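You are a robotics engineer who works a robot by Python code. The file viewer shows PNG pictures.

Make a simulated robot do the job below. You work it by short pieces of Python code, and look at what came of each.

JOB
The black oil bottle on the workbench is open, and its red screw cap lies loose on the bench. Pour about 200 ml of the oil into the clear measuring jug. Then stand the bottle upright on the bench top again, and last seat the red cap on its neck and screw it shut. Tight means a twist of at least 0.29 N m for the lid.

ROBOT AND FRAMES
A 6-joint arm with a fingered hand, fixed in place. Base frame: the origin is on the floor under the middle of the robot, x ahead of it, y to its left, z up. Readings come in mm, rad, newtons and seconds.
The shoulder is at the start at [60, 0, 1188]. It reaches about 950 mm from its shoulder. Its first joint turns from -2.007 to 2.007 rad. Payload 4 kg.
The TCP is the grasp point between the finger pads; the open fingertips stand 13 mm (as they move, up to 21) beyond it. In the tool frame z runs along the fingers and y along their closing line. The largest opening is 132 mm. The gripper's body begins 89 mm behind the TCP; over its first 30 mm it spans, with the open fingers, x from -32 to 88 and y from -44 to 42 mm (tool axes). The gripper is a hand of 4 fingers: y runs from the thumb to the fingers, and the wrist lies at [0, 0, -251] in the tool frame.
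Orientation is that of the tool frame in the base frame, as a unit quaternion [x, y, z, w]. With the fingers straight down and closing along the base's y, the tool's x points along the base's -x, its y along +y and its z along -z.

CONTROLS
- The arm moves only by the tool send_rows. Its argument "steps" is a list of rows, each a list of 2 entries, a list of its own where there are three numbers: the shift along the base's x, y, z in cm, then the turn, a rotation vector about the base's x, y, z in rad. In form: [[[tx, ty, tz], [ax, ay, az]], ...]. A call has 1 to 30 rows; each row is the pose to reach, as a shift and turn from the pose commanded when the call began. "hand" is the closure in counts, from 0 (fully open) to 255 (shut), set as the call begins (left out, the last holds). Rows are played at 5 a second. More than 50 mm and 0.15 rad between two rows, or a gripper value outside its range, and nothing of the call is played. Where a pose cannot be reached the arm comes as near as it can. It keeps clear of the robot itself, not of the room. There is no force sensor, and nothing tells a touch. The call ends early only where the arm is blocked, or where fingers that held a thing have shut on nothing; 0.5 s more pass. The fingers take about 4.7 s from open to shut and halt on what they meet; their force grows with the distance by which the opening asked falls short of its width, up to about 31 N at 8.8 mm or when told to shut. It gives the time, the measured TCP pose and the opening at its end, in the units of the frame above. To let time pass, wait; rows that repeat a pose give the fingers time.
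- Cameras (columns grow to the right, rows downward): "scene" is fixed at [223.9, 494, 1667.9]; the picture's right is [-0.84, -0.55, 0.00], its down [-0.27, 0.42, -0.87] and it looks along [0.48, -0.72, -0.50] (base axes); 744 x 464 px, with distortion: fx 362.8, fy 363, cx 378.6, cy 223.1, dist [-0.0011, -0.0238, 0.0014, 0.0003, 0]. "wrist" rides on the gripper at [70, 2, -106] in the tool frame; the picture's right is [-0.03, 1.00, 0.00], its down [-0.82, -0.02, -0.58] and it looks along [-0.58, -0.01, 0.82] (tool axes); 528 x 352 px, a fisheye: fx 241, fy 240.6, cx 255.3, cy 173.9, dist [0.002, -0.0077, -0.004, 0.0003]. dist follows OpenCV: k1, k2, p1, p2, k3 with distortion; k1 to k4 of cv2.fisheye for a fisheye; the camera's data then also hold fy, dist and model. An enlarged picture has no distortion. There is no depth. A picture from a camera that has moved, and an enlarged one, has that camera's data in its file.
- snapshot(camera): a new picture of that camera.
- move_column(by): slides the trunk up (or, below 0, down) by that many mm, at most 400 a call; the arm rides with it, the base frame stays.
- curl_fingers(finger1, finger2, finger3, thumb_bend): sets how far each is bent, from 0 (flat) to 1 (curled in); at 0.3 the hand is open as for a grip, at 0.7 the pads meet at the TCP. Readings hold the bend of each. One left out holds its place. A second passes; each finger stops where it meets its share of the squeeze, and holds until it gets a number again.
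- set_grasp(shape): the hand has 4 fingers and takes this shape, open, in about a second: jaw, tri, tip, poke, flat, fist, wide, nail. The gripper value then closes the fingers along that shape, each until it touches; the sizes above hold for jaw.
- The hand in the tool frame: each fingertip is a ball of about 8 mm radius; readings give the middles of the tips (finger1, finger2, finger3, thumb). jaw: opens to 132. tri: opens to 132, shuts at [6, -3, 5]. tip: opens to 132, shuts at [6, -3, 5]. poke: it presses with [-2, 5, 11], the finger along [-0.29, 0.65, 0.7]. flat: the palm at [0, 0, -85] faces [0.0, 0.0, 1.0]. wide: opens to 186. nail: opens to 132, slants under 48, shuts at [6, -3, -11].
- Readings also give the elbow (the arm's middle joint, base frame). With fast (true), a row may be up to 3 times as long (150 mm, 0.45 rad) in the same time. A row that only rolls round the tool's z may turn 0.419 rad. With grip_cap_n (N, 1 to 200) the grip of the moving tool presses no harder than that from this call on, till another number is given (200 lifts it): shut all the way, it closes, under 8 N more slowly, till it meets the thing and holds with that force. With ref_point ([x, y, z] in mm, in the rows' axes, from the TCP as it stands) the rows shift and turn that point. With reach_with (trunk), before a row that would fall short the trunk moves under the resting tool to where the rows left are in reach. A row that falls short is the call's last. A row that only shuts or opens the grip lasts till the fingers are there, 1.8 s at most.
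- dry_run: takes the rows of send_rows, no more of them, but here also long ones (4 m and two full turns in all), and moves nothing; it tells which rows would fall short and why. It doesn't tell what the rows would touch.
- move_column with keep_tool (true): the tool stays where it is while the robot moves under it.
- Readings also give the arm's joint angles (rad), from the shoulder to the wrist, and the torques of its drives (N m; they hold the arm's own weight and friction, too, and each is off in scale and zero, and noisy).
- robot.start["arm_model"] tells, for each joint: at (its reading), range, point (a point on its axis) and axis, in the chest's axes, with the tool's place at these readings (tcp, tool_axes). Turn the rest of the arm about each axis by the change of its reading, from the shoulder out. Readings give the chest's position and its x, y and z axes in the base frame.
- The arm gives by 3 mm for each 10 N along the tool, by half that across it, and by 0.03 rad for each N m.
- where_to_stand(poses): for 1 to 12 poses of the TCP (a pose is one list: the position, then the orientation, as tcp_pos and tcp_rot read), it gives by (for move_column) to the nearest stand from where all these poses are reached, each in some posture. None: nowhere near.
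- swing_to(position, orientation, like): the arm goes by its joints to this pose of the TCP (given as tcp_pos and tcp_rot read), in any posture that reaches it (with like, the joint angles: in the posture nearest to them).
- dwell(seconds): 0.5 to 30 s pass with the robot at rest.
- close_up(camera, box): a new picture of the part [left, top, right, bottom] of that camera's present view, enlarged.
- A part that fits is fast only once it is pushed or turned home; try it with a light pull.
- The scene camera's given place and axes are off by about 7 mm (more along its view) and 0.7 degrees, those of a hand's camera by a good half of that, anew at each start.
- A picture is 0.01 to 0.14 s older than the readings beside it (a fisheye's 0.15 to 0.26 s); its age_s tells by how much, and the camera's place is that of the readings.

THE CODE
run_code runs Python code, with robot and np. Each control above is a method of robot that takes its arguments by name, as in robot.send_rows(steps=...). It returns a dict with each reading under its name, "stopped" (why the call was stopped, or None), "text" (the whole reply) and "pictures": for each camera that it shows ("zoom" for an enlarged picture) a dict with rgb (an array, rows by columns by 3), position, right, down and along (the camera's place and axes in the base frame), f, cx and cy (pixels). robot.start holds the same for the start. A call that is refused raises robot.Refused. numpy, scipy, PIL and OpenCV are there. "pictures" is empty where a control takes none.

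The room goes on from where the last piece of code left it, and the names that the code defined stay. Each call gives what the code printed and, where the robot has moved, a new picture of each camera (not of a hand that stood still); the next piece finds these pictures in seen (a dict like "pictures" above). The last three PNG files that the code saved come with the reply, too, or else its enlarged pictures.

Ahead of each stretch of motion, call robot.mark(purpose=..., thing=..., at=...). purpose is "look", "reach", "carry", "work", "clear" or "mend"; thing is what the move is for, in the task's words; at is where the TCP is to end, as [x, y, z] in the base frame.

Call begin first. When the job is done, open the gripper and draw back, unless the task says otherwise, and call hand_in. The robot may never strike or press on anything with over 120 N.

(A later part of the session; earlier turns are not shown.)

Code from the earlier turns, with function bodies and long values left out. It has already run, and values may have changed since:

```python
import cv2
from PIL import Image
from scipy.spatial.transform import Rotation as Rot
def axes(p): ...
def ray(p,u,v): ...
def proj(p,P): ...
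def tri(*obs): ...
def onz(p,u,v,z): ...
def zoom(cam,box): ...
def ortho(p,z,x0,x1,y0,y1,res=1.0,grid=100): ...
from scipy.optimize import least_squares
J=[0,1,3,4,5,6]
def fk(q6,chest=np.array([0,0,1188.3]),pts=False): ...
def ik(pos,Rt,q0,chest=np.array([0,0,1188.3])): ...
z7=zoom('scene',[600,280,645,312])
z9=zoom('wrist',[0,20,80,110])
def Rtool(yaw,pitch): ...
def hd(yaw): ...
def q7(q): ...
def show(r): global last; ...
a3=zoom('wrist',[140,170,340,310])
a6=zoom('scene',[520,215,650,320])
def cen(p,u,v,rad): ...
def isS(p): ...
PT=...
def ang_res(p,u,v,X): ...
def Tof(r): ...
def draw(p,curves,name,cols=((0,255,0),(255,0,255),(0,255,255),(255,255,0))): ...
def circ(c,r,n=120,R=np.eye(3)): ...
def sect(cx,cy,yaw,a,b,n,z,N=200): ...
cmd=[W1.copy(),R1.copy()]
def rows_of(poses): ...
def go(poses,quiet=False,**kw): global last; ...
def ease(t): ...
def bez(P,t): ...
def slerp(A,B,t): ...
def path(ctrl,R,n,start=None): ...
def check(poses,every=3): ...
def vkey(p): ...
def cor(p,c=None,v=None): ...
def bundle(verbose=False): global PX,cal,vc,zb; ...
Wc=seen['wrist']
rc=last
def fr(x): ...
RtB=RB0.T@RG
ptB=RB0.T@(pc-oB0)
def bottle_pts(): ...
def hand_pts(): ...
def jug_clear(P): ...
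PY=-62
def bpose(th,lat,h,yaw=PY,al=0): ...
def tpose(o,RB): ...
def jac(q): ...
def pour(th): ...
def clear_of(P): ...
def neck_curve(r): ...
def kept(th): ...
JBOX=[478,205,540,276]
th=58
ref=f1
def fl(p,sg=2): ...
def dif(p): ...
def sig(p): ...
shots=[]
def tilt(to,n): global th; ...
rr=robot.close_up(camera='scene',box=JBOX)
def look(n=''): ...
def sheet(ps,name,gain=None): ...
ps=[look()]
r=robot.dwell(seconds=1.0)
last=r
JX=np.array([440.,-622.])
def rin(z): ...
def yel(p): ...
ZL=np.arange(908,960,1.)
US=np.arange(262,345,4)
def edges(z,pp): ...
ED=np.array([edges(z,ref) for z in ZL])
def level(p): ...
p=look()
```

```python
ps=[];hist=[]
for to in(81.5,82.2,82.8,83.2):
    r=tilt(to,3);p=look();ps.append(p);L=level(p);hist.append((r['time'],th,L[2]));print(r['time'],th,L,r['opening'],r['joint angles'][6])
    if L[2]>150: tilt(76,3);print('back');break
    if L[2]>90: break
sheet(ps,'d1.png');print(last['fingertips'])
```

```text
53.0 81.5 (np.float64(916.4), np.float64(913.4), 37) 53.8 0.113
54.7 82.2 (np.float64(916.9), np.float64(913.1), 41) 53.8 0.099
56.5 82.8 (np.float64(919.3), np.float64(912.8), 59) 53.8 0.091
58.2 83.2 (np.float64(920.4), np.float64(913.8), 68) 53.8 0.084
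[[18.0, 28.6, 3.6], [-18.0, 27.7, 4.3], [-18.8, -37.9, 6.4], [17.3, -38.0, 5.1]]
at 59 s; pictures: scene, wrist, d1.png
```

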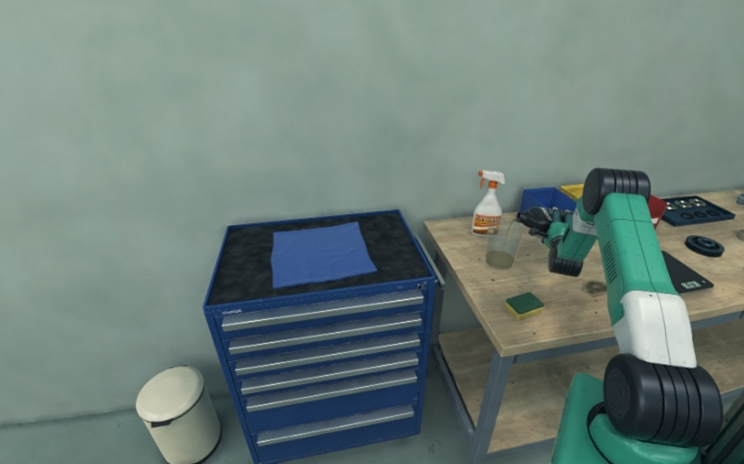

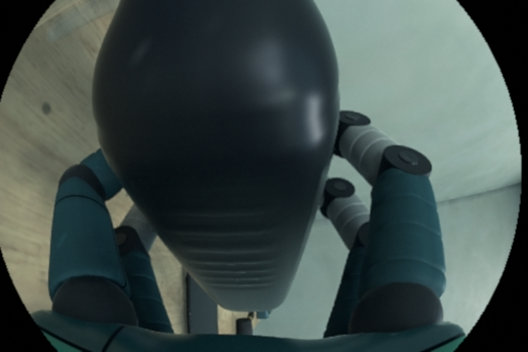

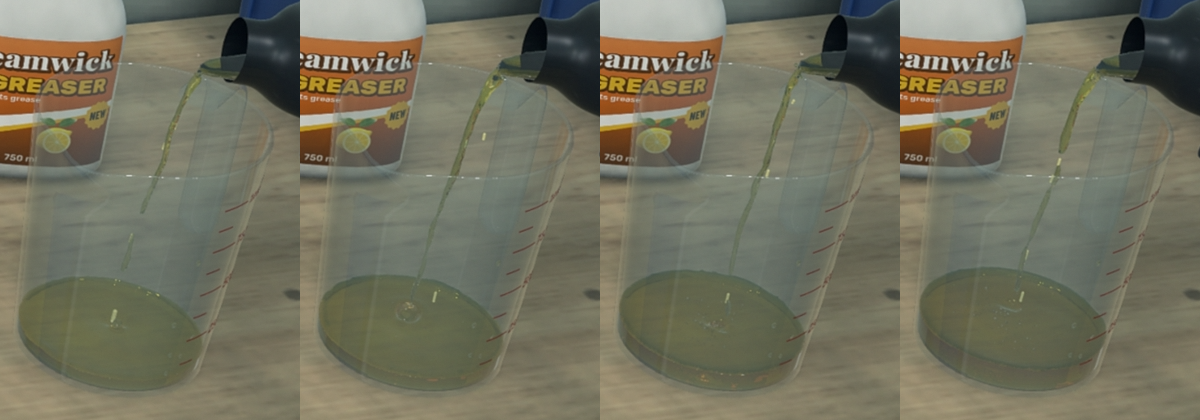

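```python
from scipy.ndimage import map_coordinates as mc
ZF=np.arange(912,955,.25);EF=np.array([np.interp(ZF,ZL,ED[:,0,j]) for j in range(len(US))]).T;UF=np.tile(US,(len(ZF),1))
refs=cv2.GaussianBlur(ref['rgb'][...,2].astype(np.float32),(0,0),1)
def ml(z): return float(np.interp(z,[911.5,928,943.9,973.6],[0,125,250,500]))
def level2(p):
    d=cv2.GaussianBlur(p['rgb'][...,2].astype(np.float32),(0,0),1)-refs
    sc=sum((mc(d,[EF-k,UF],order=1)-mc(d,[EF+k,UF],order=1)).mean(1) for k in(1,2,3,4))/4
    z=ZF[sc.argmax()];return float(z),round(float(sc.max()),1),round(ml(z))
p=look();L=level2(p);print(L,level(p))
if L[2]>180: tilt(74,4);print('back')
print([level2(x[2]) for x in shots[-6:]])
draw(p,[circ([*JX,L[0]],rin(L[0]),40)],'d1.png');sheet([ps[-1],p],'d2.png',4)
```

```text
(928.75, 22.9, 131) (np.float64(926.2), np.float64(913.3), 111)
[(915.25, 21.7, 28), (917.5, 22.3, 45), (919.0, 22.1, 57), (921.75, 21.8, 78), (923.75, 21.3, 93), (928.75, 22.9, 131)]
at 63 s; pictures: d1.png, d2.png
```

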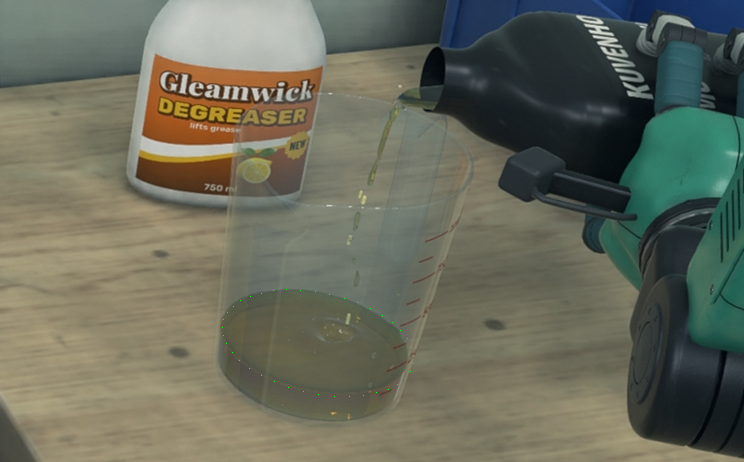

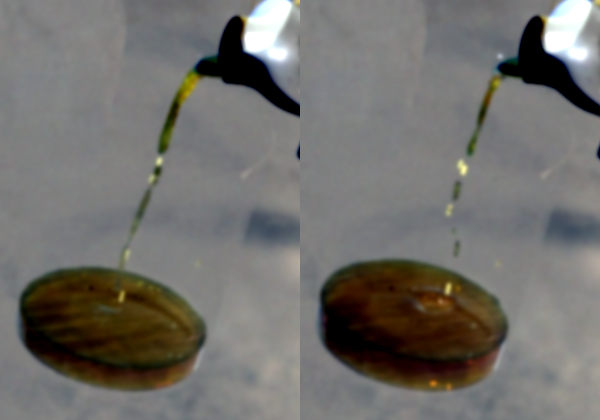

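```python
ps=[];prev=None
for i in range(14):
    if prev is None or (prev[1]<176 and th<84.6): r=tilt(th+.5,2)
    else: r=robot.dwell(seconds=.5);last=r
    p=look();ps.append(p);L=level2(p)
    rate=6 if prev is None else np.clip((L[2]-prev[1])/(r['time']-prev[0]),2,10)
    prev=(r['time'],L[2]);print(r['time'],th,L,rate)
    if L[2]+rate*1.8>=197: break
r=go([pour(t) for t in (th-3,th-7,th-11,th-14)]);th-=14
p=look();print(level2(p))
draw(p,[circ([*JX,z],rin(z),40) for z in(928,943.9)],'d1.png');sheet(ps[-3:]+[p],'d2.png')
```

```text
67.5 83.7 (931.5, 21.9, 153) 6
69.3 84.2 (932.75, 21.2, 162) 5.000000000000008
71.0 84.7 (935.0, 21.3, 180) 10.0
t 73.0 stop None pos [312.0, -693.1, 1064.4] rot [0.732, -0.015, 0.209, 0.648] open 53.5 
 q [1.194, 1.038, 0.0, 1.77, 0.093, -1.169, 0.302] 
 tau [-0.28, -20.76, 0.5, -4.7, -0.04, -2.18, -0.21] chest [-0.2, 0.2, 1188.4]
 err [0.128 1.608 1.547] [ 0.004 -0.001  0.001]
(937.25, 15.2, 198)
at 73 s; pictures: scene, wrist, d1.png, d2.png
```

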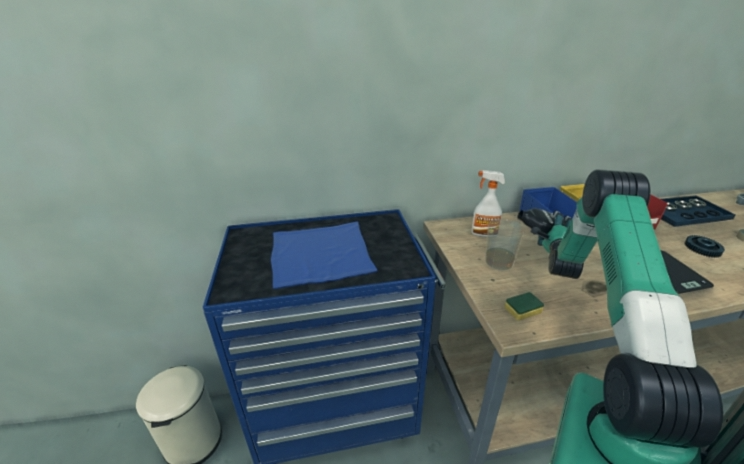

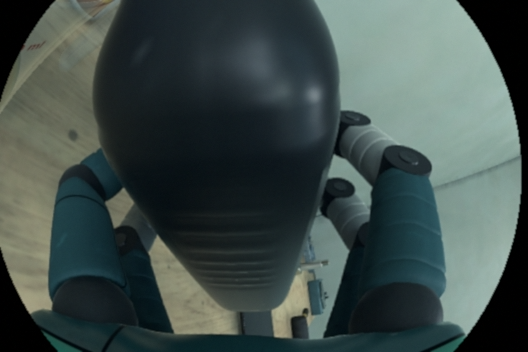

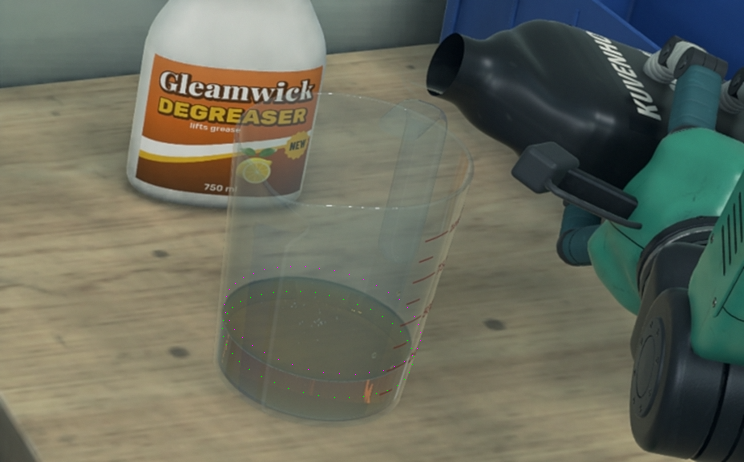

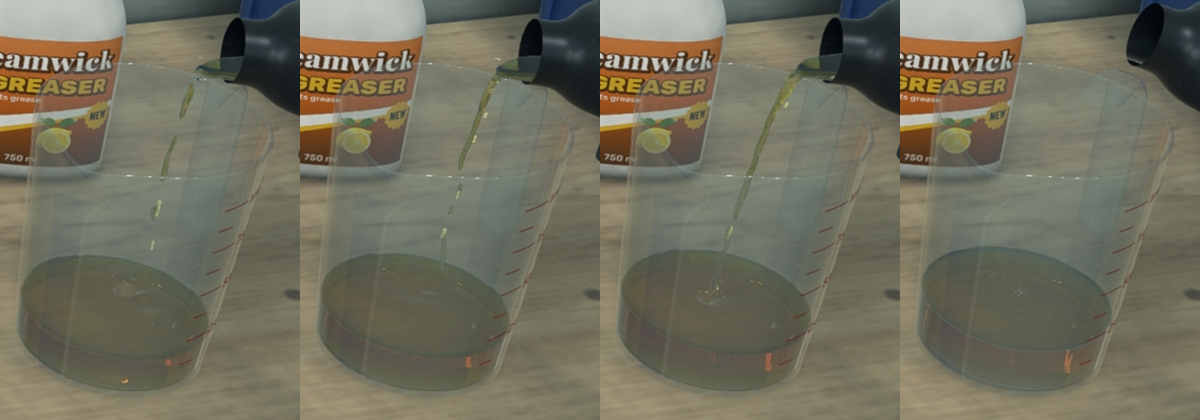

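```python
pz=[zoom('scene',JBOX) for i in range(4)];print([level2(p) for p in pz])
im=np.mean([p['rgb'] for p in pz],0)[255:440,205:445]
im=np.clip((im-60)*2.8,0,255).astype(np.uint8);Image.fromarray(cv2.resize(im,None,fx=4,fy=4,interpolation=cv2.INTER_CUBIC)).save('d1.png')
capT=tri((cor(a3),244,340),(cor(z7),378,204),(cor(z9),345,366));print(capT)
for uv in[(212,342),(278,338),(246,307),(243,374)]: print(onz(cor(a3),*uv,capT[0][2]))
cc=capT[0]
draw(z7,[circ(cc,19.5),circ([*cc[:2],zb],20)],'d2.png')
draw(pz[-1],[neck_curve(last)],'d3.png')
for xy in[(215,-600),(200,-620),(230,-580),(60,-637)]:
  for z in (920,1120,1170):
    print(xy,z,ik(np.array([*xy,z],float),Rtool(-70,90),np.array([1.3,.9,1.,0,1.2,1.57])))
```

```text
[(937.25, 15.2, 198), (937.25, 15.2, 198), (937.25, 15.2, 198), (937.25, 15.2, 198)]
(array([  60.365, -637.385,  927.062]), [1.2, 1.4, 2.5])
[  77.089 -628.063  927.062]
[  44.052 -649.227  927.062]
[  70.155 -654.257  927.062]
[  51.805 -623.226  927.062]
(215, -600) 920 (array([ 1.318,  1.098,  1.16 , -0.   ,  0.884,  1.475]), np.float64(3.1327046629693115e-14))
(215, -600) 1120 (array([ 1.318,  0.862,  0.972, -0.   ,  1.307,  1.475]), np.float64(4.621608310013999e-10))
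(215, -600) 1170 (array([ 1.318,  0.849,  0.833, -0.   ,  1.459,  1.475]), np.float64(5.869640807310309e-09))
(200, -620) 920 (array([ 1.349,  1.143,  1.051, -0.   ,  0.948,  1.444]), np.float64(1.2206001192037295e-10))
(200, -620) 1120 (array([ 1.349,  0.926,  0.839, -0.   ,  1.376,  1.444]), np.float64(9.922367684327467e-11))
(200, -620) 1170 (array([ 1.349,  0.93 ,  0.667, -0.   ,  1.545,  1.444]), np.float64(6.264926737083831e-14))
(230, -580) 920 (array([ 1.286,  1.059,  1.254, -0.   ,  0.828,  1.507]), np.float64(1.13562670558253e-11))
(230, -580) 1120 (array([ 1.286,  0.809,  1.082, -0.   ,  1.251,  1.507]), np.float64(2.4746579381774024e-14))
(230, -580) 1170 (array([ 1.286,  0.787,  0.96 , -0.   ,  1.395,  1.507]), np.float64(1.7175318416555518e-15))
(60, -637) 920 (array([ 1.571,  1.147,  1.041, -0.   ,  0.954,  1.222]), np.float64(2.844082694979636e-13))
(60, -637) 1120 (array([ 1.571,  0.932,  0.826, -0.   ,  1.383,  1.222]), np.float64(8.894283496881093e-11))
(60, -637) 1170 (array([ 1.571,  0.938,  0.649, -0.   ,  1.555,  1.222]), np.float64(9.96979164959613e-11))
at 73 s; pictures: d1.png, d2.png, d3.png
```

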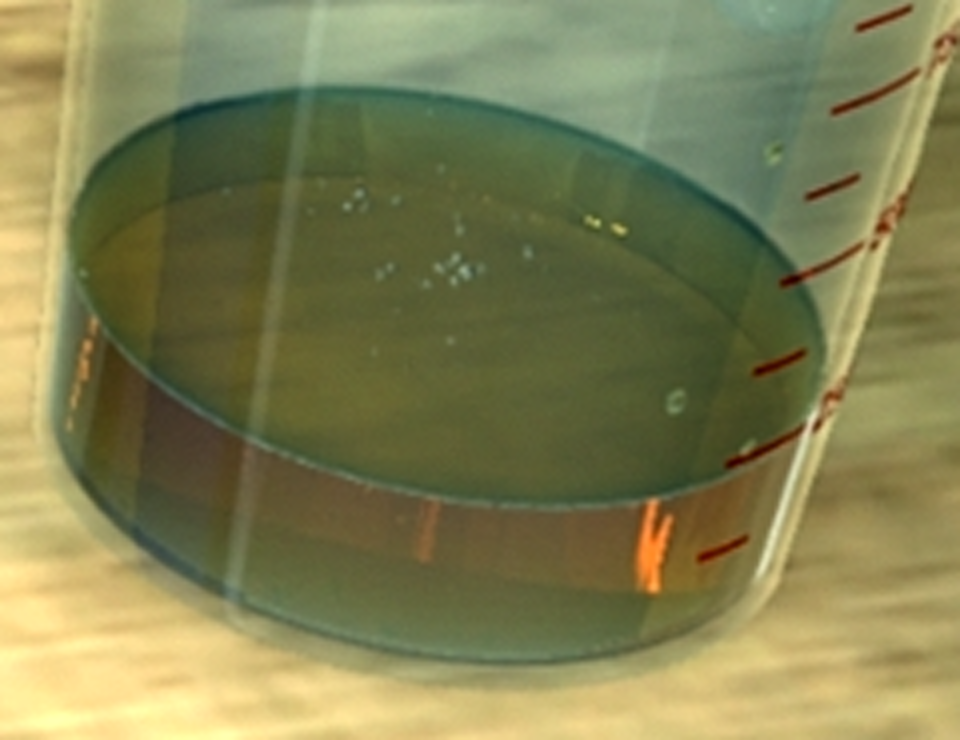

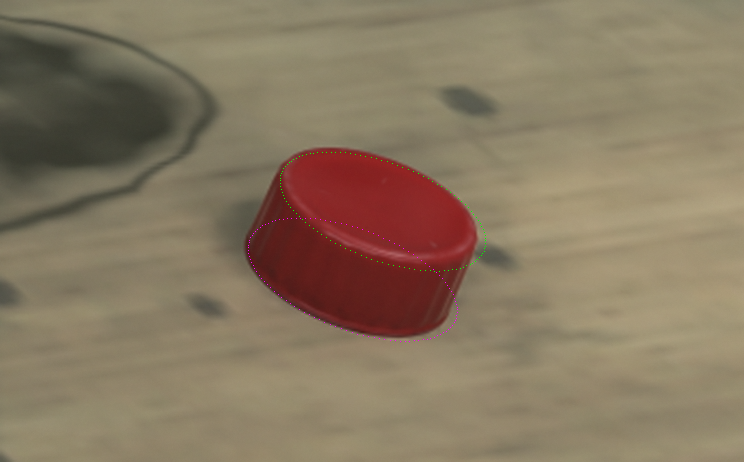

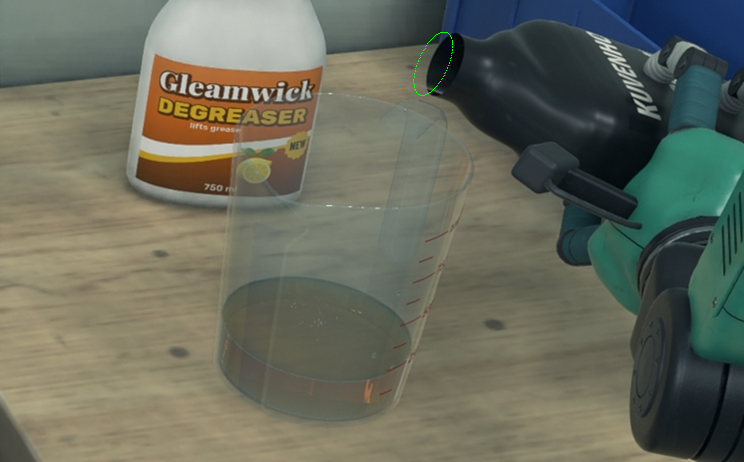

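```python
SY=-70;SP=np.array([222,-598.])
RBs=np.array([hd(SY),hd(SY+90),[0,0,1]]).T
pe,Re=tpose(np.array([*SP,zb+16]),RBs)
ps_,Rs=cmd[0].copy(),cmd[1].copy();P=[];n=20
for i in range(1,n+1):
    t=ease(i/n);yaw=PY+(SY-PY)*t;a=th*(1-ease(min(1,i/n/.85)))
    P.append((bez([ps_,ps_-55*hd(PY+90)+[0,0,-10],pe+[0,0,45],pe],t),bpose(a,0,0,yaw)[1]@RtB))
check(P);cl=clear_of(P);print(cl);assert min(c[0] for c in cl)>10
robot.mark(purpose='carry',thing='black oil bottle',at=(pe-[0,0,16]).tolist())
r=go(P);print(r['fingertips'])
g1=zoom('scene',[535,215,615,325]);g2=zoom('wrist',[150,170,370,345])
```

```text
0 [ 310.817 -695.247 1062.637] [ 1.196  1.045  1.764  0.091 -1.168  0.312] 0.0
3 [ 297.054 -698.362 1059.961] [ 1.225  1.032  1.774  0.061 -1.134  0.48 ] 0.0
6 [ 273.696 -687.945 1055.329] [ 1.27   0.998  1.845 -0.    -1.123  0.781] 0.0
9 [ 249.713 -657.8   1047.902] [ 1.315  0.961  1.977 -0.075 -1.18   1.122] 0.0
12 [ 232.67  -623.966 1035.473] [ 1.351  0.956  2.1   -0.135 -1.28   1.406] 0.0
15 [ 225.219 -605.09  1019.377] [ 1.365  0.988  2.154 -0.155 -1.362  1.558] 0.0
18 [ 223.983 -601.544 1007.672] [ 1.359  1.019  2.155 -0.138 -1.393  1.566] 0.0
19 [ 223.976 -601.526 1006.7  ] [ 1.358  1.021  2.154 -0.136 -1.395  1.566] 0.0
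max step [np.float64(14.197180168078459), 0.10923156500527008]
[(12, 78), (15, 78), (21, 78), (29, 79), (38, 80), (48, 74), (55, 68), (60, 62), (64, 57), (70, 53), (76, 49), (83, 45), (90, 41), (95, 37), (100, 33), (103, 28), (105, 24), (106, 20), (106, 17), (106, 16)]
t 77.6 stop None pos [224.2, -600.5, 1007.0] rot [0.639, -0.444, 0.514, 0.361] open 53.7 
 q [1.36, 1.018, 0.0, 2.159, -0.141, -1.395, 1.56] 
 tau [0.31, -18.5, 0.36, -2.74, -0.11, -2.21, -0.12] chest [-0.4, 0.3, 1188.4]
 err [0.224 1.026 0.3  ] [0.001 0.006 0.003]
[[18.0, 28.6, 3.6], [-17.4, 28.6, 4.3], [-17.7, -37.1, 6.5], [17.3, -38.0, 5.1]]
at 78 s; pictures: scene, wrist, 092_zoom.png, 093_zoom.png
```

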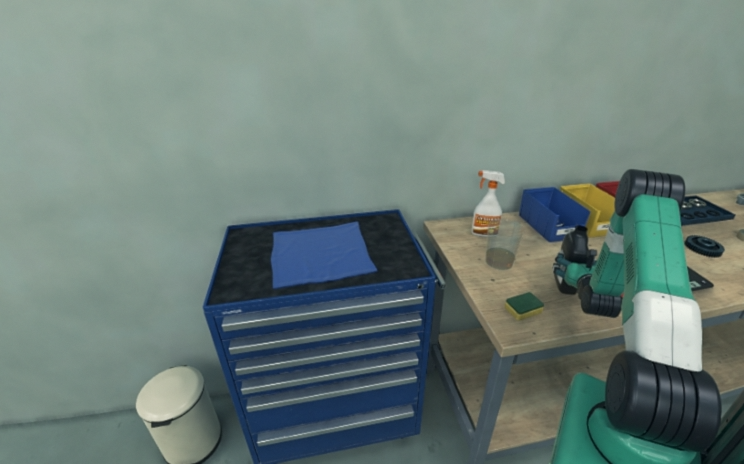

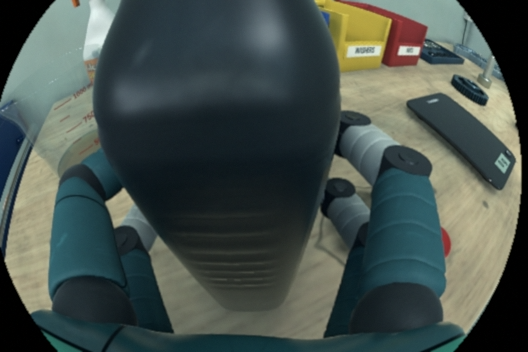

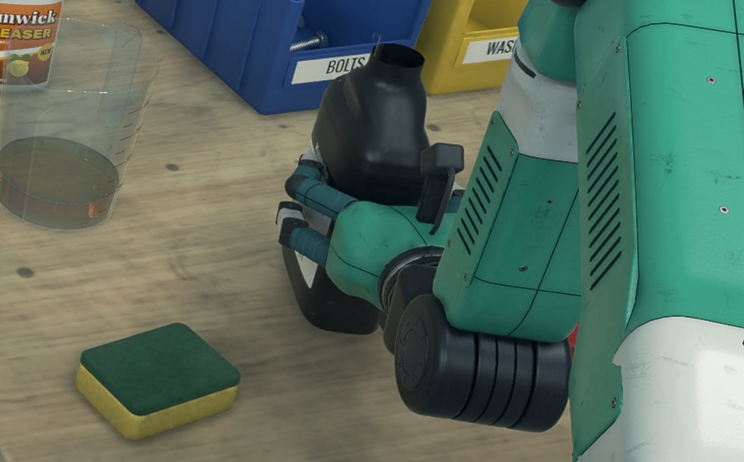

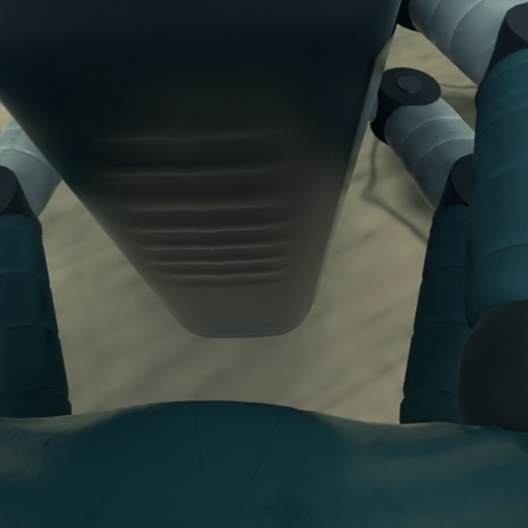

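```python
Wg=seen['wrist'];rg=last
def bcurves(r,dR=np.eye(3),dp=np.zeros(3)):
    p,R=Tof(r);RB=R@RtB.T
    return [((c-ptB)@dR.T+dp)@RB.T+p for c in(circ([0,0,207.5],17),sect(0,0,0,59,29.5,4,3),sect(0,0,0,59,29.5,4,135))]
g1=zoom('scene',[545,220,605,300])
draw(g1,bcurves(last),'d1.png');draw(Wg,bcurves(last),'d2.png');draw(Wc,bcurves(rc),'d3.png')
```

```text
at 78 s; pictures: d1.png, d2.png, d3.png
```

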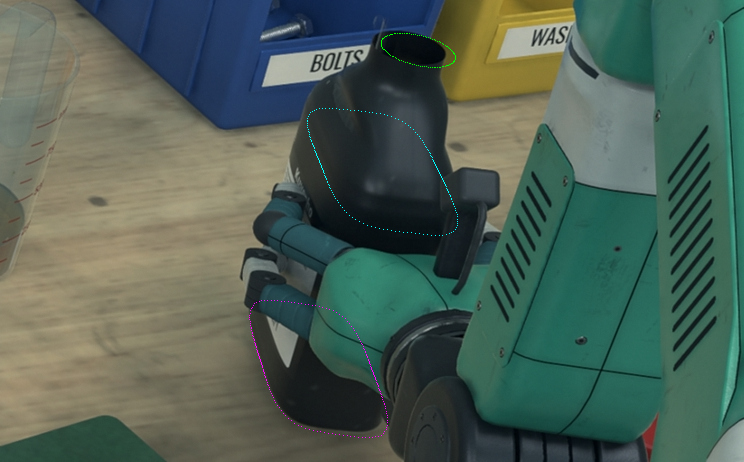

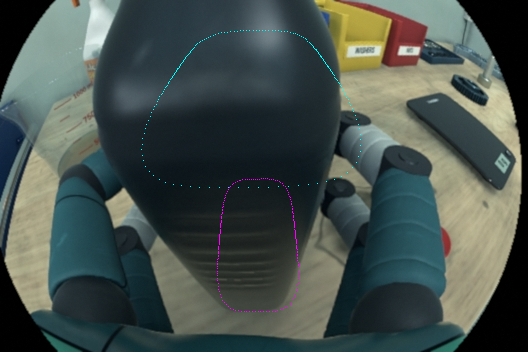

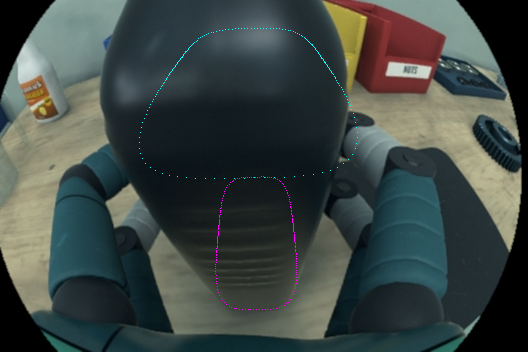

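```python
r=go(path([cmd[0]-[0,0,18.5]],cmd[1],6));print(r['fingertips'])
g3=zoom('scene',[545,220,605,300]);g4=zoom('wrist',[150,170,370,345])
```

```text
t 79.0 stop None pos [225.6, -602.7, 990.4] rot [0.639, -0.443, 0.515, 0.361] open 53.3 
 q [1.36, 1.065, 0.0, 2.131, -0.14, -1.417, 1.559] 
 tau [-0.58, -16.78, 0.39, -1.35, -0.13, -1.24, -0.11] chest [-0.5, 0.5, 1188.5]
 err [ 1.624 -1.174  2.2  ] [-0.001  0.005  0.005]
[[18.0, 28.6, 3.6], [-17.4, 28.6, 4.3], [-17.7, -37.1, 6.5], [17.3, -38.0, 5.1]]
at 79 s; pictures: scene, wrist, 097_zoom.png, 098_zoom.png
```

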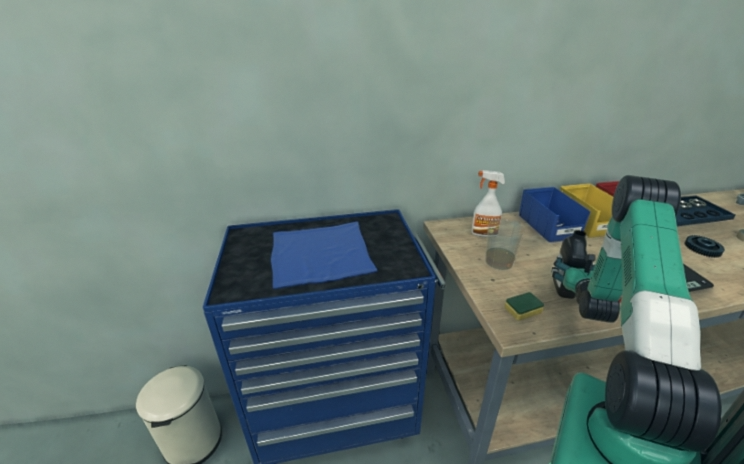

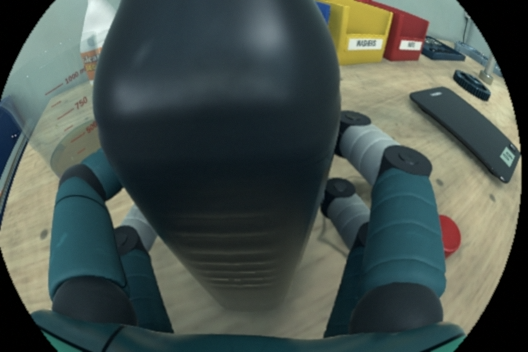

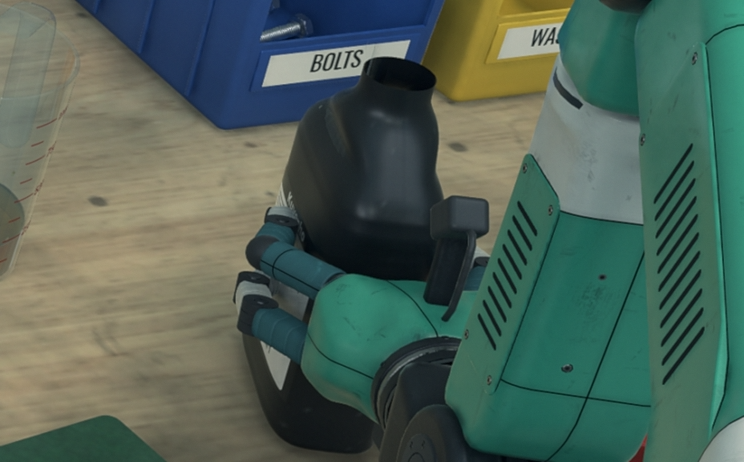

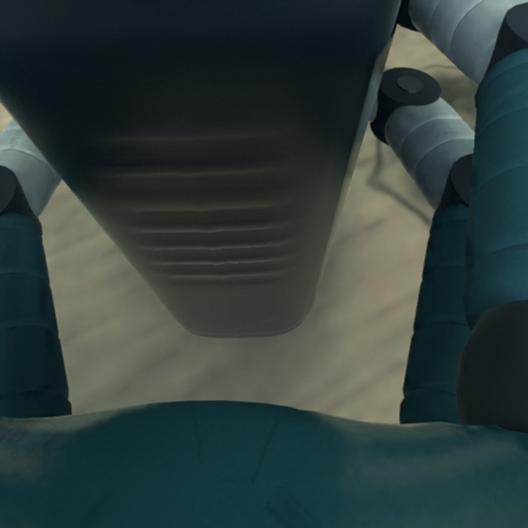

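```python
BP=np.array([226.5,-597.])
from scipy.spatial import cKDTree
btree=cKDTree(bottle_pts()@RBs.T+[*BP,zb]);HP=hand_pts();HPo=HP.copy();m=HP[:,2]>-80;HPo[m,1]+=np.sign(HP[m,1])*16
def bclear(P): return [(round(btree.query(HPo@R.T+p)[0].min()),round((HPo@R.T+p)[:,2].min()-zb)) for p,R in P]
e_=cmd[0]-105*hd(SY)+[0,0,95]-12*hd(SY+90)
P=path([cmd[0]-70*hd(SY)+[0,0,25],e_],Rtool(SY,28),10);check(P);print(bclear(P))
d=robot.dry_run(steps=rows_of(P));print(d['text'])
robot.mark(purpose='clear',thing='black oil bottle',at=e_.tolist())
r=go([tuple(cmd)],hand=80);print(r['fingertips'])
assert r['opening']>80
r=go(P)
```

```text
0 [ 222.636 -597.871  989.635] [ 1.36   1.062  2.147 -0.136 -1.42   1.561] 0.0
3 [ 207.208 -559.801 1011.376] [ 1.378  0.935  2.313 -0.152 -1.368  1.554] 0.0
6 [ 186.863 -521.123 1055.06 ] [ 1.413  0.708  2.463 -0.189 -1.171  1.565] 0.0
9 [ 176.788 -506.962 1083.2  ] [ 1.435  0.566  2.497 -0.223 -1.006  1.59 ] 0.0
max step [np.float64(21.184464909907533), 0.041329396687225704]
[(6, 43), (7, 50), (6, 61), (7, 75), (6, 88), (9, 103), (19, 119), (29, 133), (38, 144), (40, 148)]
every row is in reach
fingertips at the last pose, as now bent (base frame): [[155.0, -528.0, 1097.0], [148.0, -512.0, 1065.0], [210.0, -491.0, 1064.0], [217.0, -506.0, 1097.0]]
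t 81.1 stop None pos [224.9, -603.9, 987.5] rot [0.638, -0.444, 0.514, 0.361] open 91.2 
 q [1.36, 1.07, 0.0, 2.128, -0.14, -1.415, 1.559] 
 tau [-0.41, -16.0, 0.59, -1.58, 0.04, -1.02, -0.14] chest [1.2, 0.4, 1187.4]
 err [ 0.924 -2.374 -0.7  ] [0.001 0.005 0.002]
[[17.6, 53.4, 5.5], [-17.6, 53.4, 4.9], [-18.3, -54.3, 5.6], [18.2, -53.0, 4.5]]
t 83.5 stop None pos [176.0, -506.8, 1082.8] rot [0.703, -0.493, 0.419, 0.297] open 91.2 
 q [1.431, 0.564, 0.0, 2.494, -0.216, -0.998, 1.588] 
 tau [-0.55, -11.54, 0.44, -1.38, 0.1, -0.98, -0.15] chest [1.2, 0.5, 1187.4]
 err [-0.788  0.162 -0.4  ] [ 0.002  0.006 -0.004]
at 84 s; pictures: scene, wrist
```

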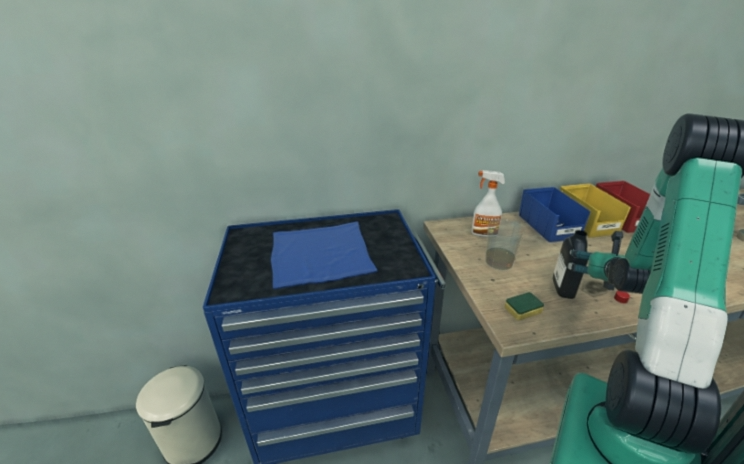

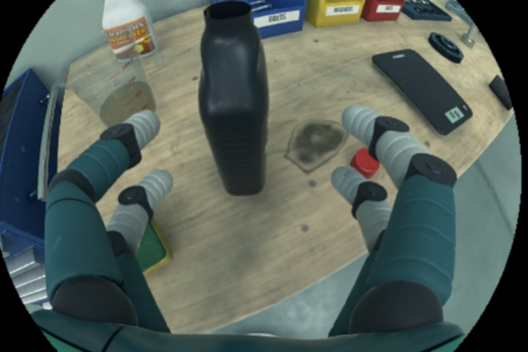

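```python
Wh=seen['wrist'];rh=last
h1=zoom('scene',[548,222,608,302]);h2=zoom('wrist',[195,0,265,45]);h3=zoom('wrist',[265,95,395,245])
```

```text
at 84 s; pictures: 104_zoom.png, 105_zoom.png, 106_zoom.png
```

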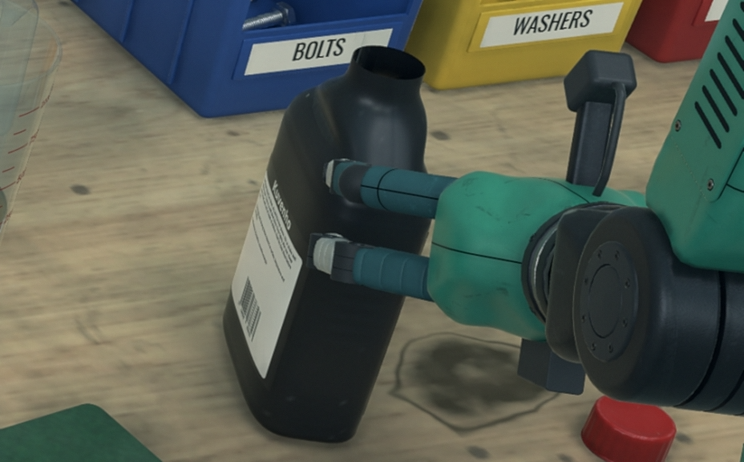

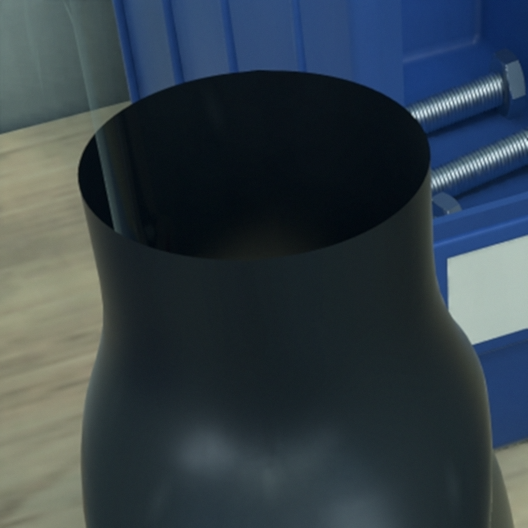

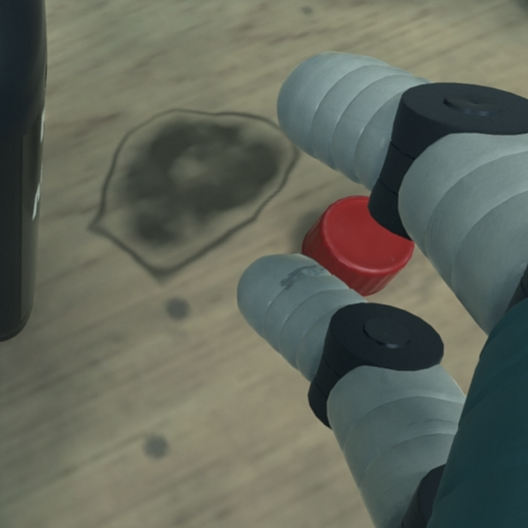

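```python
h4=zoom('wrist',[92,62,165,130])
```

```text
at 84 s; pictures: 107_zoom.png
```

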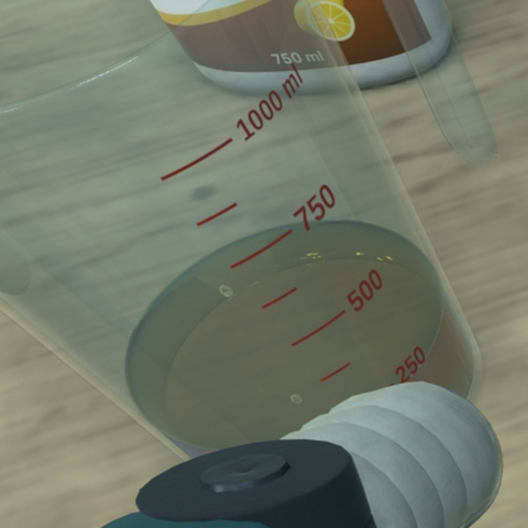

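```python
PT['M1000'][1].append((h4,162,179));PT['M750'][1].append((h4,231,267));PT['M500'][1].append((h4,292,345))
PT['K4'][1].append(cen(h3,177,308,18));PT['ST'][1].append((h3,88,229))
PT['K10']=(1,[cen(h3,155,447,20),cen(a6,418,428,12)])
PT['neck2']=(0,[(h2,254,160),(h1,389,62.5)])
PT['cap']=(0,[(a3,244,340),(z7,378,204),(h3,367,234)])
bundle(True);print({k:PX[k] for k in('neck','neck2','cap','M125','M250','M500')})
def fitc(obs,x0,fix=None):
    def f(x):
        r=[np.linalg.norm(onz(cor(p),u,v,x[2])[:2]-x[:2])-x[3] for p,u,v in obs]
        return r+[(x[i]-v)*20 for i,v in (fix or {}).items()]
    o=least_squares(f,x0);return o.x,np.abs(o.fun).max()
n2=[(h2,78,177),(h2,100,130),(h2,160,90),(h2,260,70),(h2,350,82),(h2,410,113),(h2,431,155),(h2,400,211),(h2,330,246),(h2,230,259),(h2,150,247),(h2,100,220)]
print('neck',fitc(n2,[226,-600,1115,17],{2:PX['neck2'][2]}))
lv=[(h4,125,368),(h4,140,315),(h4,190,265),(h4,260,230),(h4,330,220),(h4,400,236),(h4,436,275),(h4,140,417)]
o=least_squares(lambda x:[np.linalg.norm(onz(cor(p),u,v,x[2])[:2]-x[:2])-x[3] for p,u,v in lv+[(pz[0],205+u/4,255+v/4) for u,v in[(70,245),(140,132),(340,88),(600,146),(780,260),(826,360),(744,474),(560,505),(300,460),(130,360)]]],[440,-622,937,50]);print('oil',o.x,o.fun)
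CP=PX['cap'].copy()
e_=np.array([*CP[:2],985.]);ps_=cmd[0].copy();n=28
def trap(t,a=.2):
    v=1/(1-a);return v*t*t/(2*a) if t<a else (1-v*(1-t)**2/(2*a) if t>1-a else v*(t-a/2))
def Rz(a): return Rot.from_rotvec([0,0,a]).as_matrix()
P=[]
for i in range(1,n+1):
    t=trap(i/n)
    P.append((bez([ps_,ps_+[-70,0,15],e_+[0,30,90],e_],t),Rtool(SY+(-90-SY)*t,28+62*t)@Rz(-np.pi*t)))
check(P);print(bclear(P));print(P[-1][1])
print(robot.dry_run(steps=rows_of(P))['text'])
```

```text
cost 18.951775742714553 cal [-3.619 -5.488 -6.261] [-0.042  2.765  0.41 ] [2.375 3.746 2.83 ] [-7.646  1.742 -1.653] zb 907.1071431486694 1.5028398046085232
KN [-1.398 -0.513  1.233]
KN [ 0.088 -0.382  0.737]
KN [ 0.141 -0.141  0.279]
KN [ 0.741 -0.037 -0.075]
KN [ 0.421  0.645 -1.205]
KN [ 0.933  0.719 -1.501]
(np.float64(-9.0), np.float64(-672.0), np.float64(1098.0)) [-0.351 -0.258 -0.497] [ 1.306 -3.991 -0.064]
(np.float64(6.0), np.float64(-628.0), np.float64(1275.0)) [ 0.394  0.507 -0.031] [-3.206  3.855 -2.489]
(np.float64(116.0), np.float64(-276.0), np.float64(1429.0)) [-0.057 -0.075 -0.009] [ 0.039 -1.142  1.403]
(np.float64(155.0), np.float64(-450.0), np.float64(1196.0)) [0.257 0.209 0.828] [-0.892  1.904  0.554]
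{'neck': array([  84.671, -810.896, 1114.71 ]), 'neck2': array([ 224.345, -595.392, 1117.965]), 'cap': array([  61.227, -638.362,  927.482]), 'M125': array([ 397.789, -592.89 ,  927.773]), 'M250': array([ 396.855, -592.189,  943.859]), 'M500': array([ 395.907, -591.201,  973.704])}
neck (array([ 224.397, -595.687, 1117.965,   16.743]), np.float64(0.2392642706154966))
oil [ 442.241 -619.722  938.254   49.463] [-0.346  0.525  0.386  0.94   0.659  0.665  0.137  0.381 -0.659 -0.381 -0.196 -1.972 -0.535  0.282  0.96  -0.449 -0.236 -0.163]
0 [ 175.952 -506.967 1083.378] [ 1.436  0.559  2.495 -0.224 -0.993  1.58 ] 0.0
3 [ 163.699 -508.155 1085.596] [ 1.456  0.512  2.469 -0.239 -0.857  1.415] 0.0
6 [ 140.13  -516.518 1087.42 ] [ 1.492  0.452  2.376 -0.293 -0.576  1.097] 0.0
9 [ 117.564 -532.653 1084.874] [ 1.522  0.446  2.231 -0.455 -0.289  0.859] 0.0
12 [  98.36  -553.723 1077.228] [ 1.542  0.492  2.052 -1.728 -0.091  1.734] 0.0
15 [  82.82  -577.237 1064.07 ] [ 1.564  0.58   1.851 -2.862 -0.273  2.468] 0.0172
16 [  78.508 -585.188 1058.387] [ 1.58   0.615  1.789 -2.862 -0.342  2.331] 0.0432
17 [  74.647 -593.042 1052.031] [ 1.595  0.653  1.724 -2.862 -0.409  2.197] 0.0692
18 [  71.251 -600.705 1044.986] [ 1.608  0.693  1.658 -2.862 -0.476  2.066] 0.0948
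19 [  68.329 -608.088 1037.237] [ 1.619  0.735  1.591 -2.862 -0.543  1.938] 0.1199
20 [  65.893 -615.096 1028.768] [ 1.629  0.779  1.521 -2.862 -0.609  1.813] 0.1442
21 [  63.955 -621.637 1019.565] [ 1.637  0.825  1.448 -2.862 -0.677  1.69 ] 0.1674
22 [  62.564 -627.437 1009.944] [ 1.644  0.873  1.375 -2.862 -0.744  1.575] 0.1886
23 [  61.778 -631.796 1001.412] [ 1.649  0.914  1.312 -2.862 -0.801  1.481] 0.2051
24 [  61.402 -634.866  994.429] [ 1.652  0.947  1.261 -2.862 -0.846  1.409] 0.2171
25 [  61.262 -636.873  989.254] [ 1.654  0.972  1.224 -2.862 -0.879  1.359] 0.2252
26 [  61.229 -638.     986.073] [ 1.655  0.987  1.201 -2.862 -0.899  1.329] 0.2299
27 [  61.227 -638.362  985.   ] [ 1.655  0.992  1.193 -2.862 -0.905  1.319] 0.2315
max step [np.float64(11.456351045004228), 0.13977310964972536]
[(40, 148), (40, 146), (40, 144), (39, 141), (39, 138), (39, 134), (40, 131), (42, 129), (45, 127), (50, 126), (57, 125), (65, 125), (74, 124), (74, 124), (71, 121), (70, 118), (67, 114), (63, 111), (59, 107), (55, 103), (51, 97), (49, 91), (47, 84), (47, 77), (47, 71), (48, 66), (48, 63), (48, 62)]
[[ 0.  1.  0.]
 [ 1. -0. -0.]
 [-0.  0. -1.]]
would fall short: row 17, 18, 19, 20, 21, 22, 23, 24, 25, 26, 27, 28 (row 17: joint 4 at its end (1 is at the shoulder); short by 5.0 mm and 0.087 rad; another posture of the arm reaches the last pose; with reach_with the robot looks for a place from which the rows are in reach)
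fingertips at the last pose, as now bent (base frame): [[114.0, -620.0, 980.0], [114.0, -656.0, 980.0], [7.0, -656.0, 980.0], [8.0, -620.0, 980.0]]
at 84 s; pictures: scene, wrist
```

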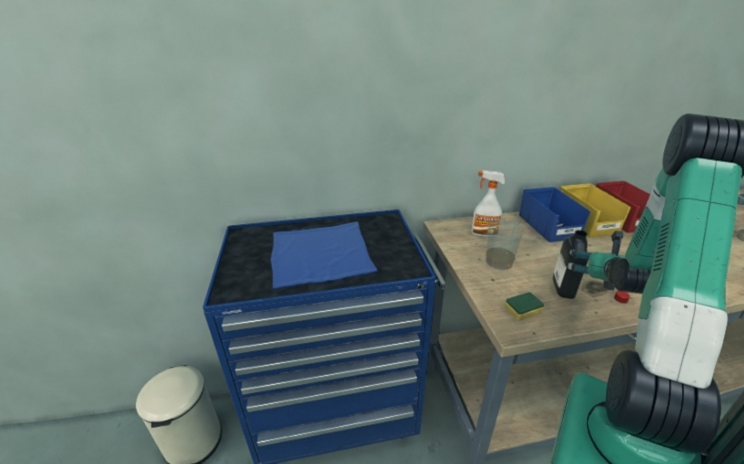

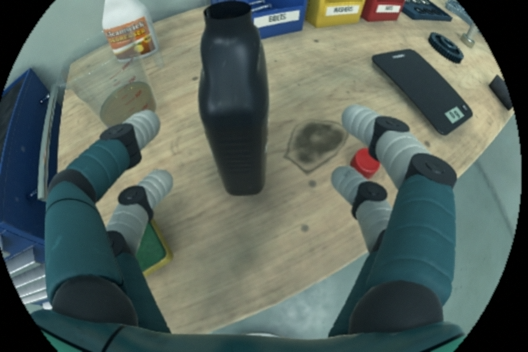

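```python
RC=P[-1][1];qa=np.array(last['joint angles'])[J]
qb,e=ik(e_,RC,np.array([1.57,1.,1.,0,1.1,-1.57]));print(qb,e)
PJ=[fk(qa+(qb-qa)*t) for t in np.linspace(0,1,15)];cl=bclear(PJ);print(cl,[p for p,_ in PJ[::3]])
assert e<1e-3 and min(c[0] for c in cl)>25 and min(c[1] for c in cl)>35
robot.mark(purpose='reach',thing='red screw cap',at=[float(CP[0]),float(CP[1]),924.])
r=robot.swing_to(position=e_.tolist(),orientation=Rot.from_matrix(RC).as_quat().tolist(),like=q7(qb));show(r);cmd[:]=[e_.copy(),RC.copy()]
i1=zoom('scene',[592,255,662,315]);i2=zoom('wrist',[190,40,330,180])
```

```text
[ 1.569  1.055  1.019 -0.     1.068 -1.569] 3.933553550321377e-14
[(40, 148), (8, 117), (1, 90), (1, 69), (1, 54), (9, 43), (1, 38), (1, 34), (6, 30), (13, 30), (25, 34), (40, 40), (51, 47), (48, 54), (48, 62)] [array([ 177.121, -507.637, 1083.371]), array([ 146.116, -574.769, 1028.136]), array([ 113.632, -620.241,  991.493]), array([  86.654, -643.582,  973.663]), array([  68.558, -646.501,  974.439])]
Traceback (most recent call last):
  File "code37", line 4, in <module>
    assert e<1e-3 and min(c[0] for c in cl)>25 and min(c[1] for c in cl)>35
           ^^^^^^^^^^^^^^^^^^^^^^^^^^^^^^^^^^^^^^^^^^^^^^^^^^^^^^^^^^^^^^^^
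AssertionError
at 84 s; pictures: none, as the robot has not moved
```

```python
P=[];n=28
def radial(p): return np.degrees(np.arctan2(p[1]-0.3,p[0]-60.5))
for i in range(1,n+1):
    t=trap(i/n);p=bez([ps_,ps_+[-70,0,15],e_+[0,30,90],e_],t)
    yaw=radial(p)+(SY-radial(ps_))*(1-ease(min(1,t/.25)))
    P.append((p,Rtool(yaw,28+62*t)@Rz(-np.pi*t)))
check(P);cl=bclear(P);print(cl)
d=robot.dry_run(steps=rows_of(P))['text'];print(d)
assert 'every row' in d and min(c[0] for c in cl)>25
robot.mark(purpose='reach',thing='red screw cap',at=[float(CP[0]),float(CP[1]),924.])
r=go(P);RC=cmd[1].copy()
i1=zoom('scene',[592,255,662,315]);i2=zoom('wrist',[190,40,330,180])
```

```text
0 [ 175.952 -506.967 1083.378] [ 1.436  0.559  2.495 -0.224 -0.993  1.58 ] 0.0
3 [ 163.699 -508.155 1085.596] [ 1.441  0.511  2.472 -0.195 -0.858  1.406] 0.0
6 [ 140.13  -516.518 1087.42 ] [ 1.428  0.449  2.385 -0.041 -0.572  0.998] 0.0
9 [ 117.564 -532.653 1084.874] [ 1.463  0.443  2.239  0.004 -0.274  0.559] 0.0
12 [  98.36  -553.723 1077.228] [ 1.501  0.49   2.057 -0.129  0.005  0.27 ] 0.0
15 [  82.82  -577.237 1064.07 ] [ 1.531  0.58   1.847 -0.002  0.271 -0.278] 0.0
18 [  71.251 -600.705 1044.986] [ 1.552  0.703  1.611 -0.001  0.528 -0.7  ] 0.0
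21 [  63.955 -621.637 1019.565] [ 1.564  0.855  1.347 -0.     0.785 -1.121] 0.0
24 [  61.402 -634.866  994.429] [ 1.569  1.     1.108 -0.     0.996 -1.457] 0.0
27 [  61.227 -638.362  985.   ] [ 1.569  1.053  1.019 -0.     1.07  -1.57 ] 0.0
max step [np.float64(11.456351045004228), 0.14534247554776294]
[(40, 148), (40, 146), (39, 144), (38, 141), (37, 138), (35, 134), (34, 131), (36, 129), (39, 127), (44, 126), (52, 125), (60, 125), (68, 124), (77, 124), (76, 121), (73, 118), (72, 114), (68, 111), (63, 107), (58, 103), (54, 97), (50, 91), (48, 84), (48, 77), (48, 71), (48, 66), (48, 63), (48, 62)]
every row is in reach
fingertips at the last pose, as now bent (base frame): [[114.0, -620.0, 980.0], [114.0, -656.0, 980.0], [7.0, -656.0, 980.0], [8.0, -620.0, 980.0]]
t 89.4 stop None pos [61.3, -637.9, 986.5] rot [0.707, 0.707, 0.0, 0.001] open 91.2 
 q [1.571, 1.052, 0.0, 1.023, 0.002, 1.066, -1.569] 
 tau [-0.27, -18.88, 0.34, -4.32, -0.06, 0.03, -0.14] chest [1.3, 0.4, 1187.4]
 err [0.073 0.462 1.5  ] [-0.001 -0.001 -0.001]
at 89 s; pictures: scene, wrist, 112_zoom.png, 113_zoom.png
```

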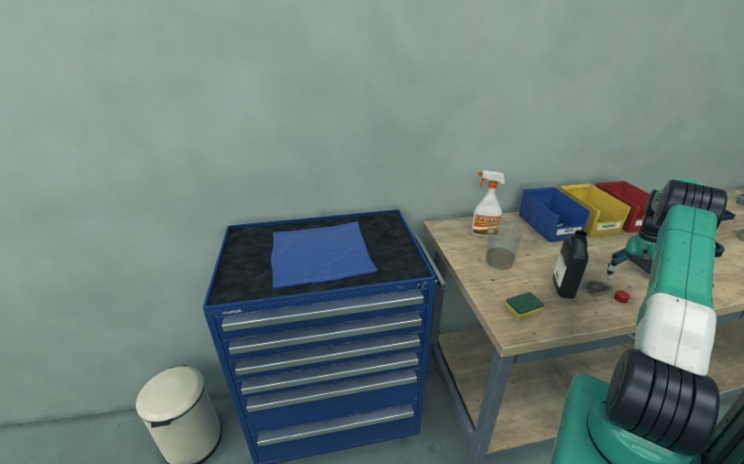

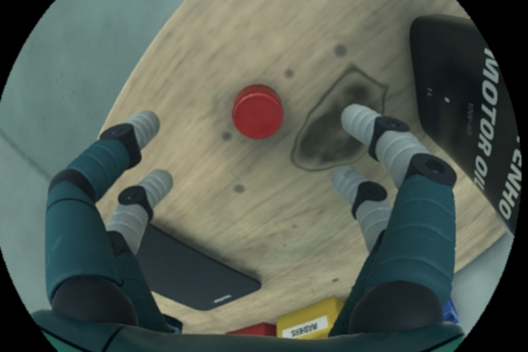

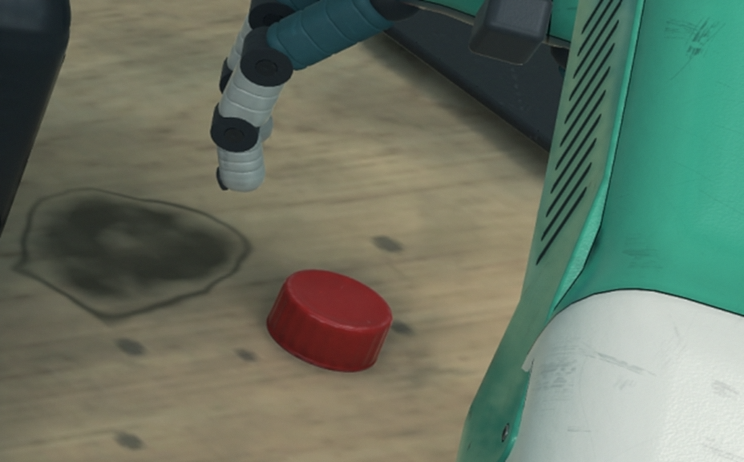

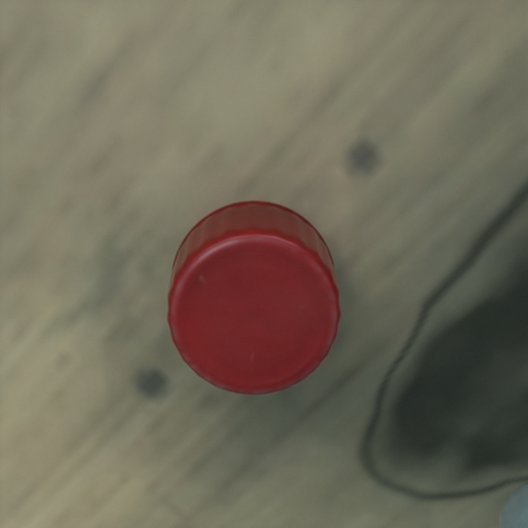

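```python
Wi=seen['wrist'];ri=last
i3=zoom('wrist',[190,30,380,220])
def auto(p,name,rad):
    u,v=proj(cor(p),PX[name])[0];o=cen(p,u,v,rad);print(name,(u,v),o[1:]);PT[name][1].append(o)
PT['K5'][1].append(cen(i2,363,157,28));PT['K6'][1].append(cen(i2,151,383,28))
auto(i3,'K3',22);auto(i3,'K4',26)
PT['cap'][1].append((i2,253,314))
pi_,Ri=Tof(ri);ti=pi_+np.array(ri['fingertips'])@Ri.T;print(proj(cor(i1),ti))
bundle(True);print({k:PX[k] for k in('neck','neck2','cap')})
ct=[(i2,167,310),(i2,180,353),(i2,210,383),(i2,255,394),(i2,300,381),(i2,330,348),(i2,340,310)]
cb=[(i2,175,258),(i2,195,226),(i2,220,208),(i2,255,201),(i2,290,210),(i2,315,229),(i2,332,258)]
print(fitc(ct,[61,-638,926,19],{2:PX['cap'][2]-1.5}),fitc(cb,[61,-638,907,19],{2:zb}))
print('in tool',(PX['cap']-pi_)@Ri)
draw(i1,[ti],'d1.png');draw(Wi,[ti],'d2.png')
```

```text
K3 (np.float64(125.30054897504121), np.float64(441.0453293382662)) (np.float64(135.2299523437444), np.float64(445.99160362453125))
K4 (np.float64(380.69754577496815), np.float64(86.68584625742159)) (np.float64(391.88695901865583), np.float64(94.99175054649328))
[[227.494 172.753]
 [235.337 126.293]
 [548.577 219.911]
 [545.459 268.02 ]]
cost 23.137059770625914 cal [-1.948 -4.681 -4.999] [1.072 1.697 0.473] [0.96  2.933 3.16 ] [-7.28   2.081 -2.211] zb 907.4998660539437 1.3286000390127606
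KN [-1.45  -0.436  1.09 ]
KN [ 0.055 -0.35   0.679]
KN [ 0.251  0.172 -0.432]
KN [ 0.796  0.246 -0.757]
KN [ 0.79   1.111 -2.086]
KN [ 1.244  1.148 -2.355]
(np.float64(-9.0), np.float64(-672.0), np.float64(1098.0)) [-0.132 -0.366 -0.433] [ 1.748 -3.667 -0.376]
(np.float64(6.0), np.float64(-628.0), np.float64(1275.0)) [0.483 0.644 0.148] [-3.124  4.357 -2.562]
(np.float64(63.0), np.float64(-569.0), np.float64(1092.0)) [-0.771 -0.337 -0.399] [ 1.597 -2.185  0.16 ]
(np.float64(116.0), np.float64(-276.0), np.float64(1429.0)) [0.007 0.136 0.067] [-1.718 -0.491  0.758]
(np.float64(155.0), np.float64(-450.0), np.float64(1196.0)) [0.511 0.224 0.941] [-1.124  2.735  1.224]
{'neck': array([  85.834, -810.472, 1115.25 ]), 'neck2': array([ 224.922, -594.603, 1118.625]), 'cap': array([  62.63 , -638.316,  927.984])}
(array([  62.895, -639.378,  926.484,   18.969]), np.float64(0.20695078000153444)) (array([  62.95 , -639.411,  907.5  ,   19.652]), np.float64(0.08860702480598448))
in tool [-0.333  1.247 58.519]
at 89 s; pictures: d1.png, d2.png
```

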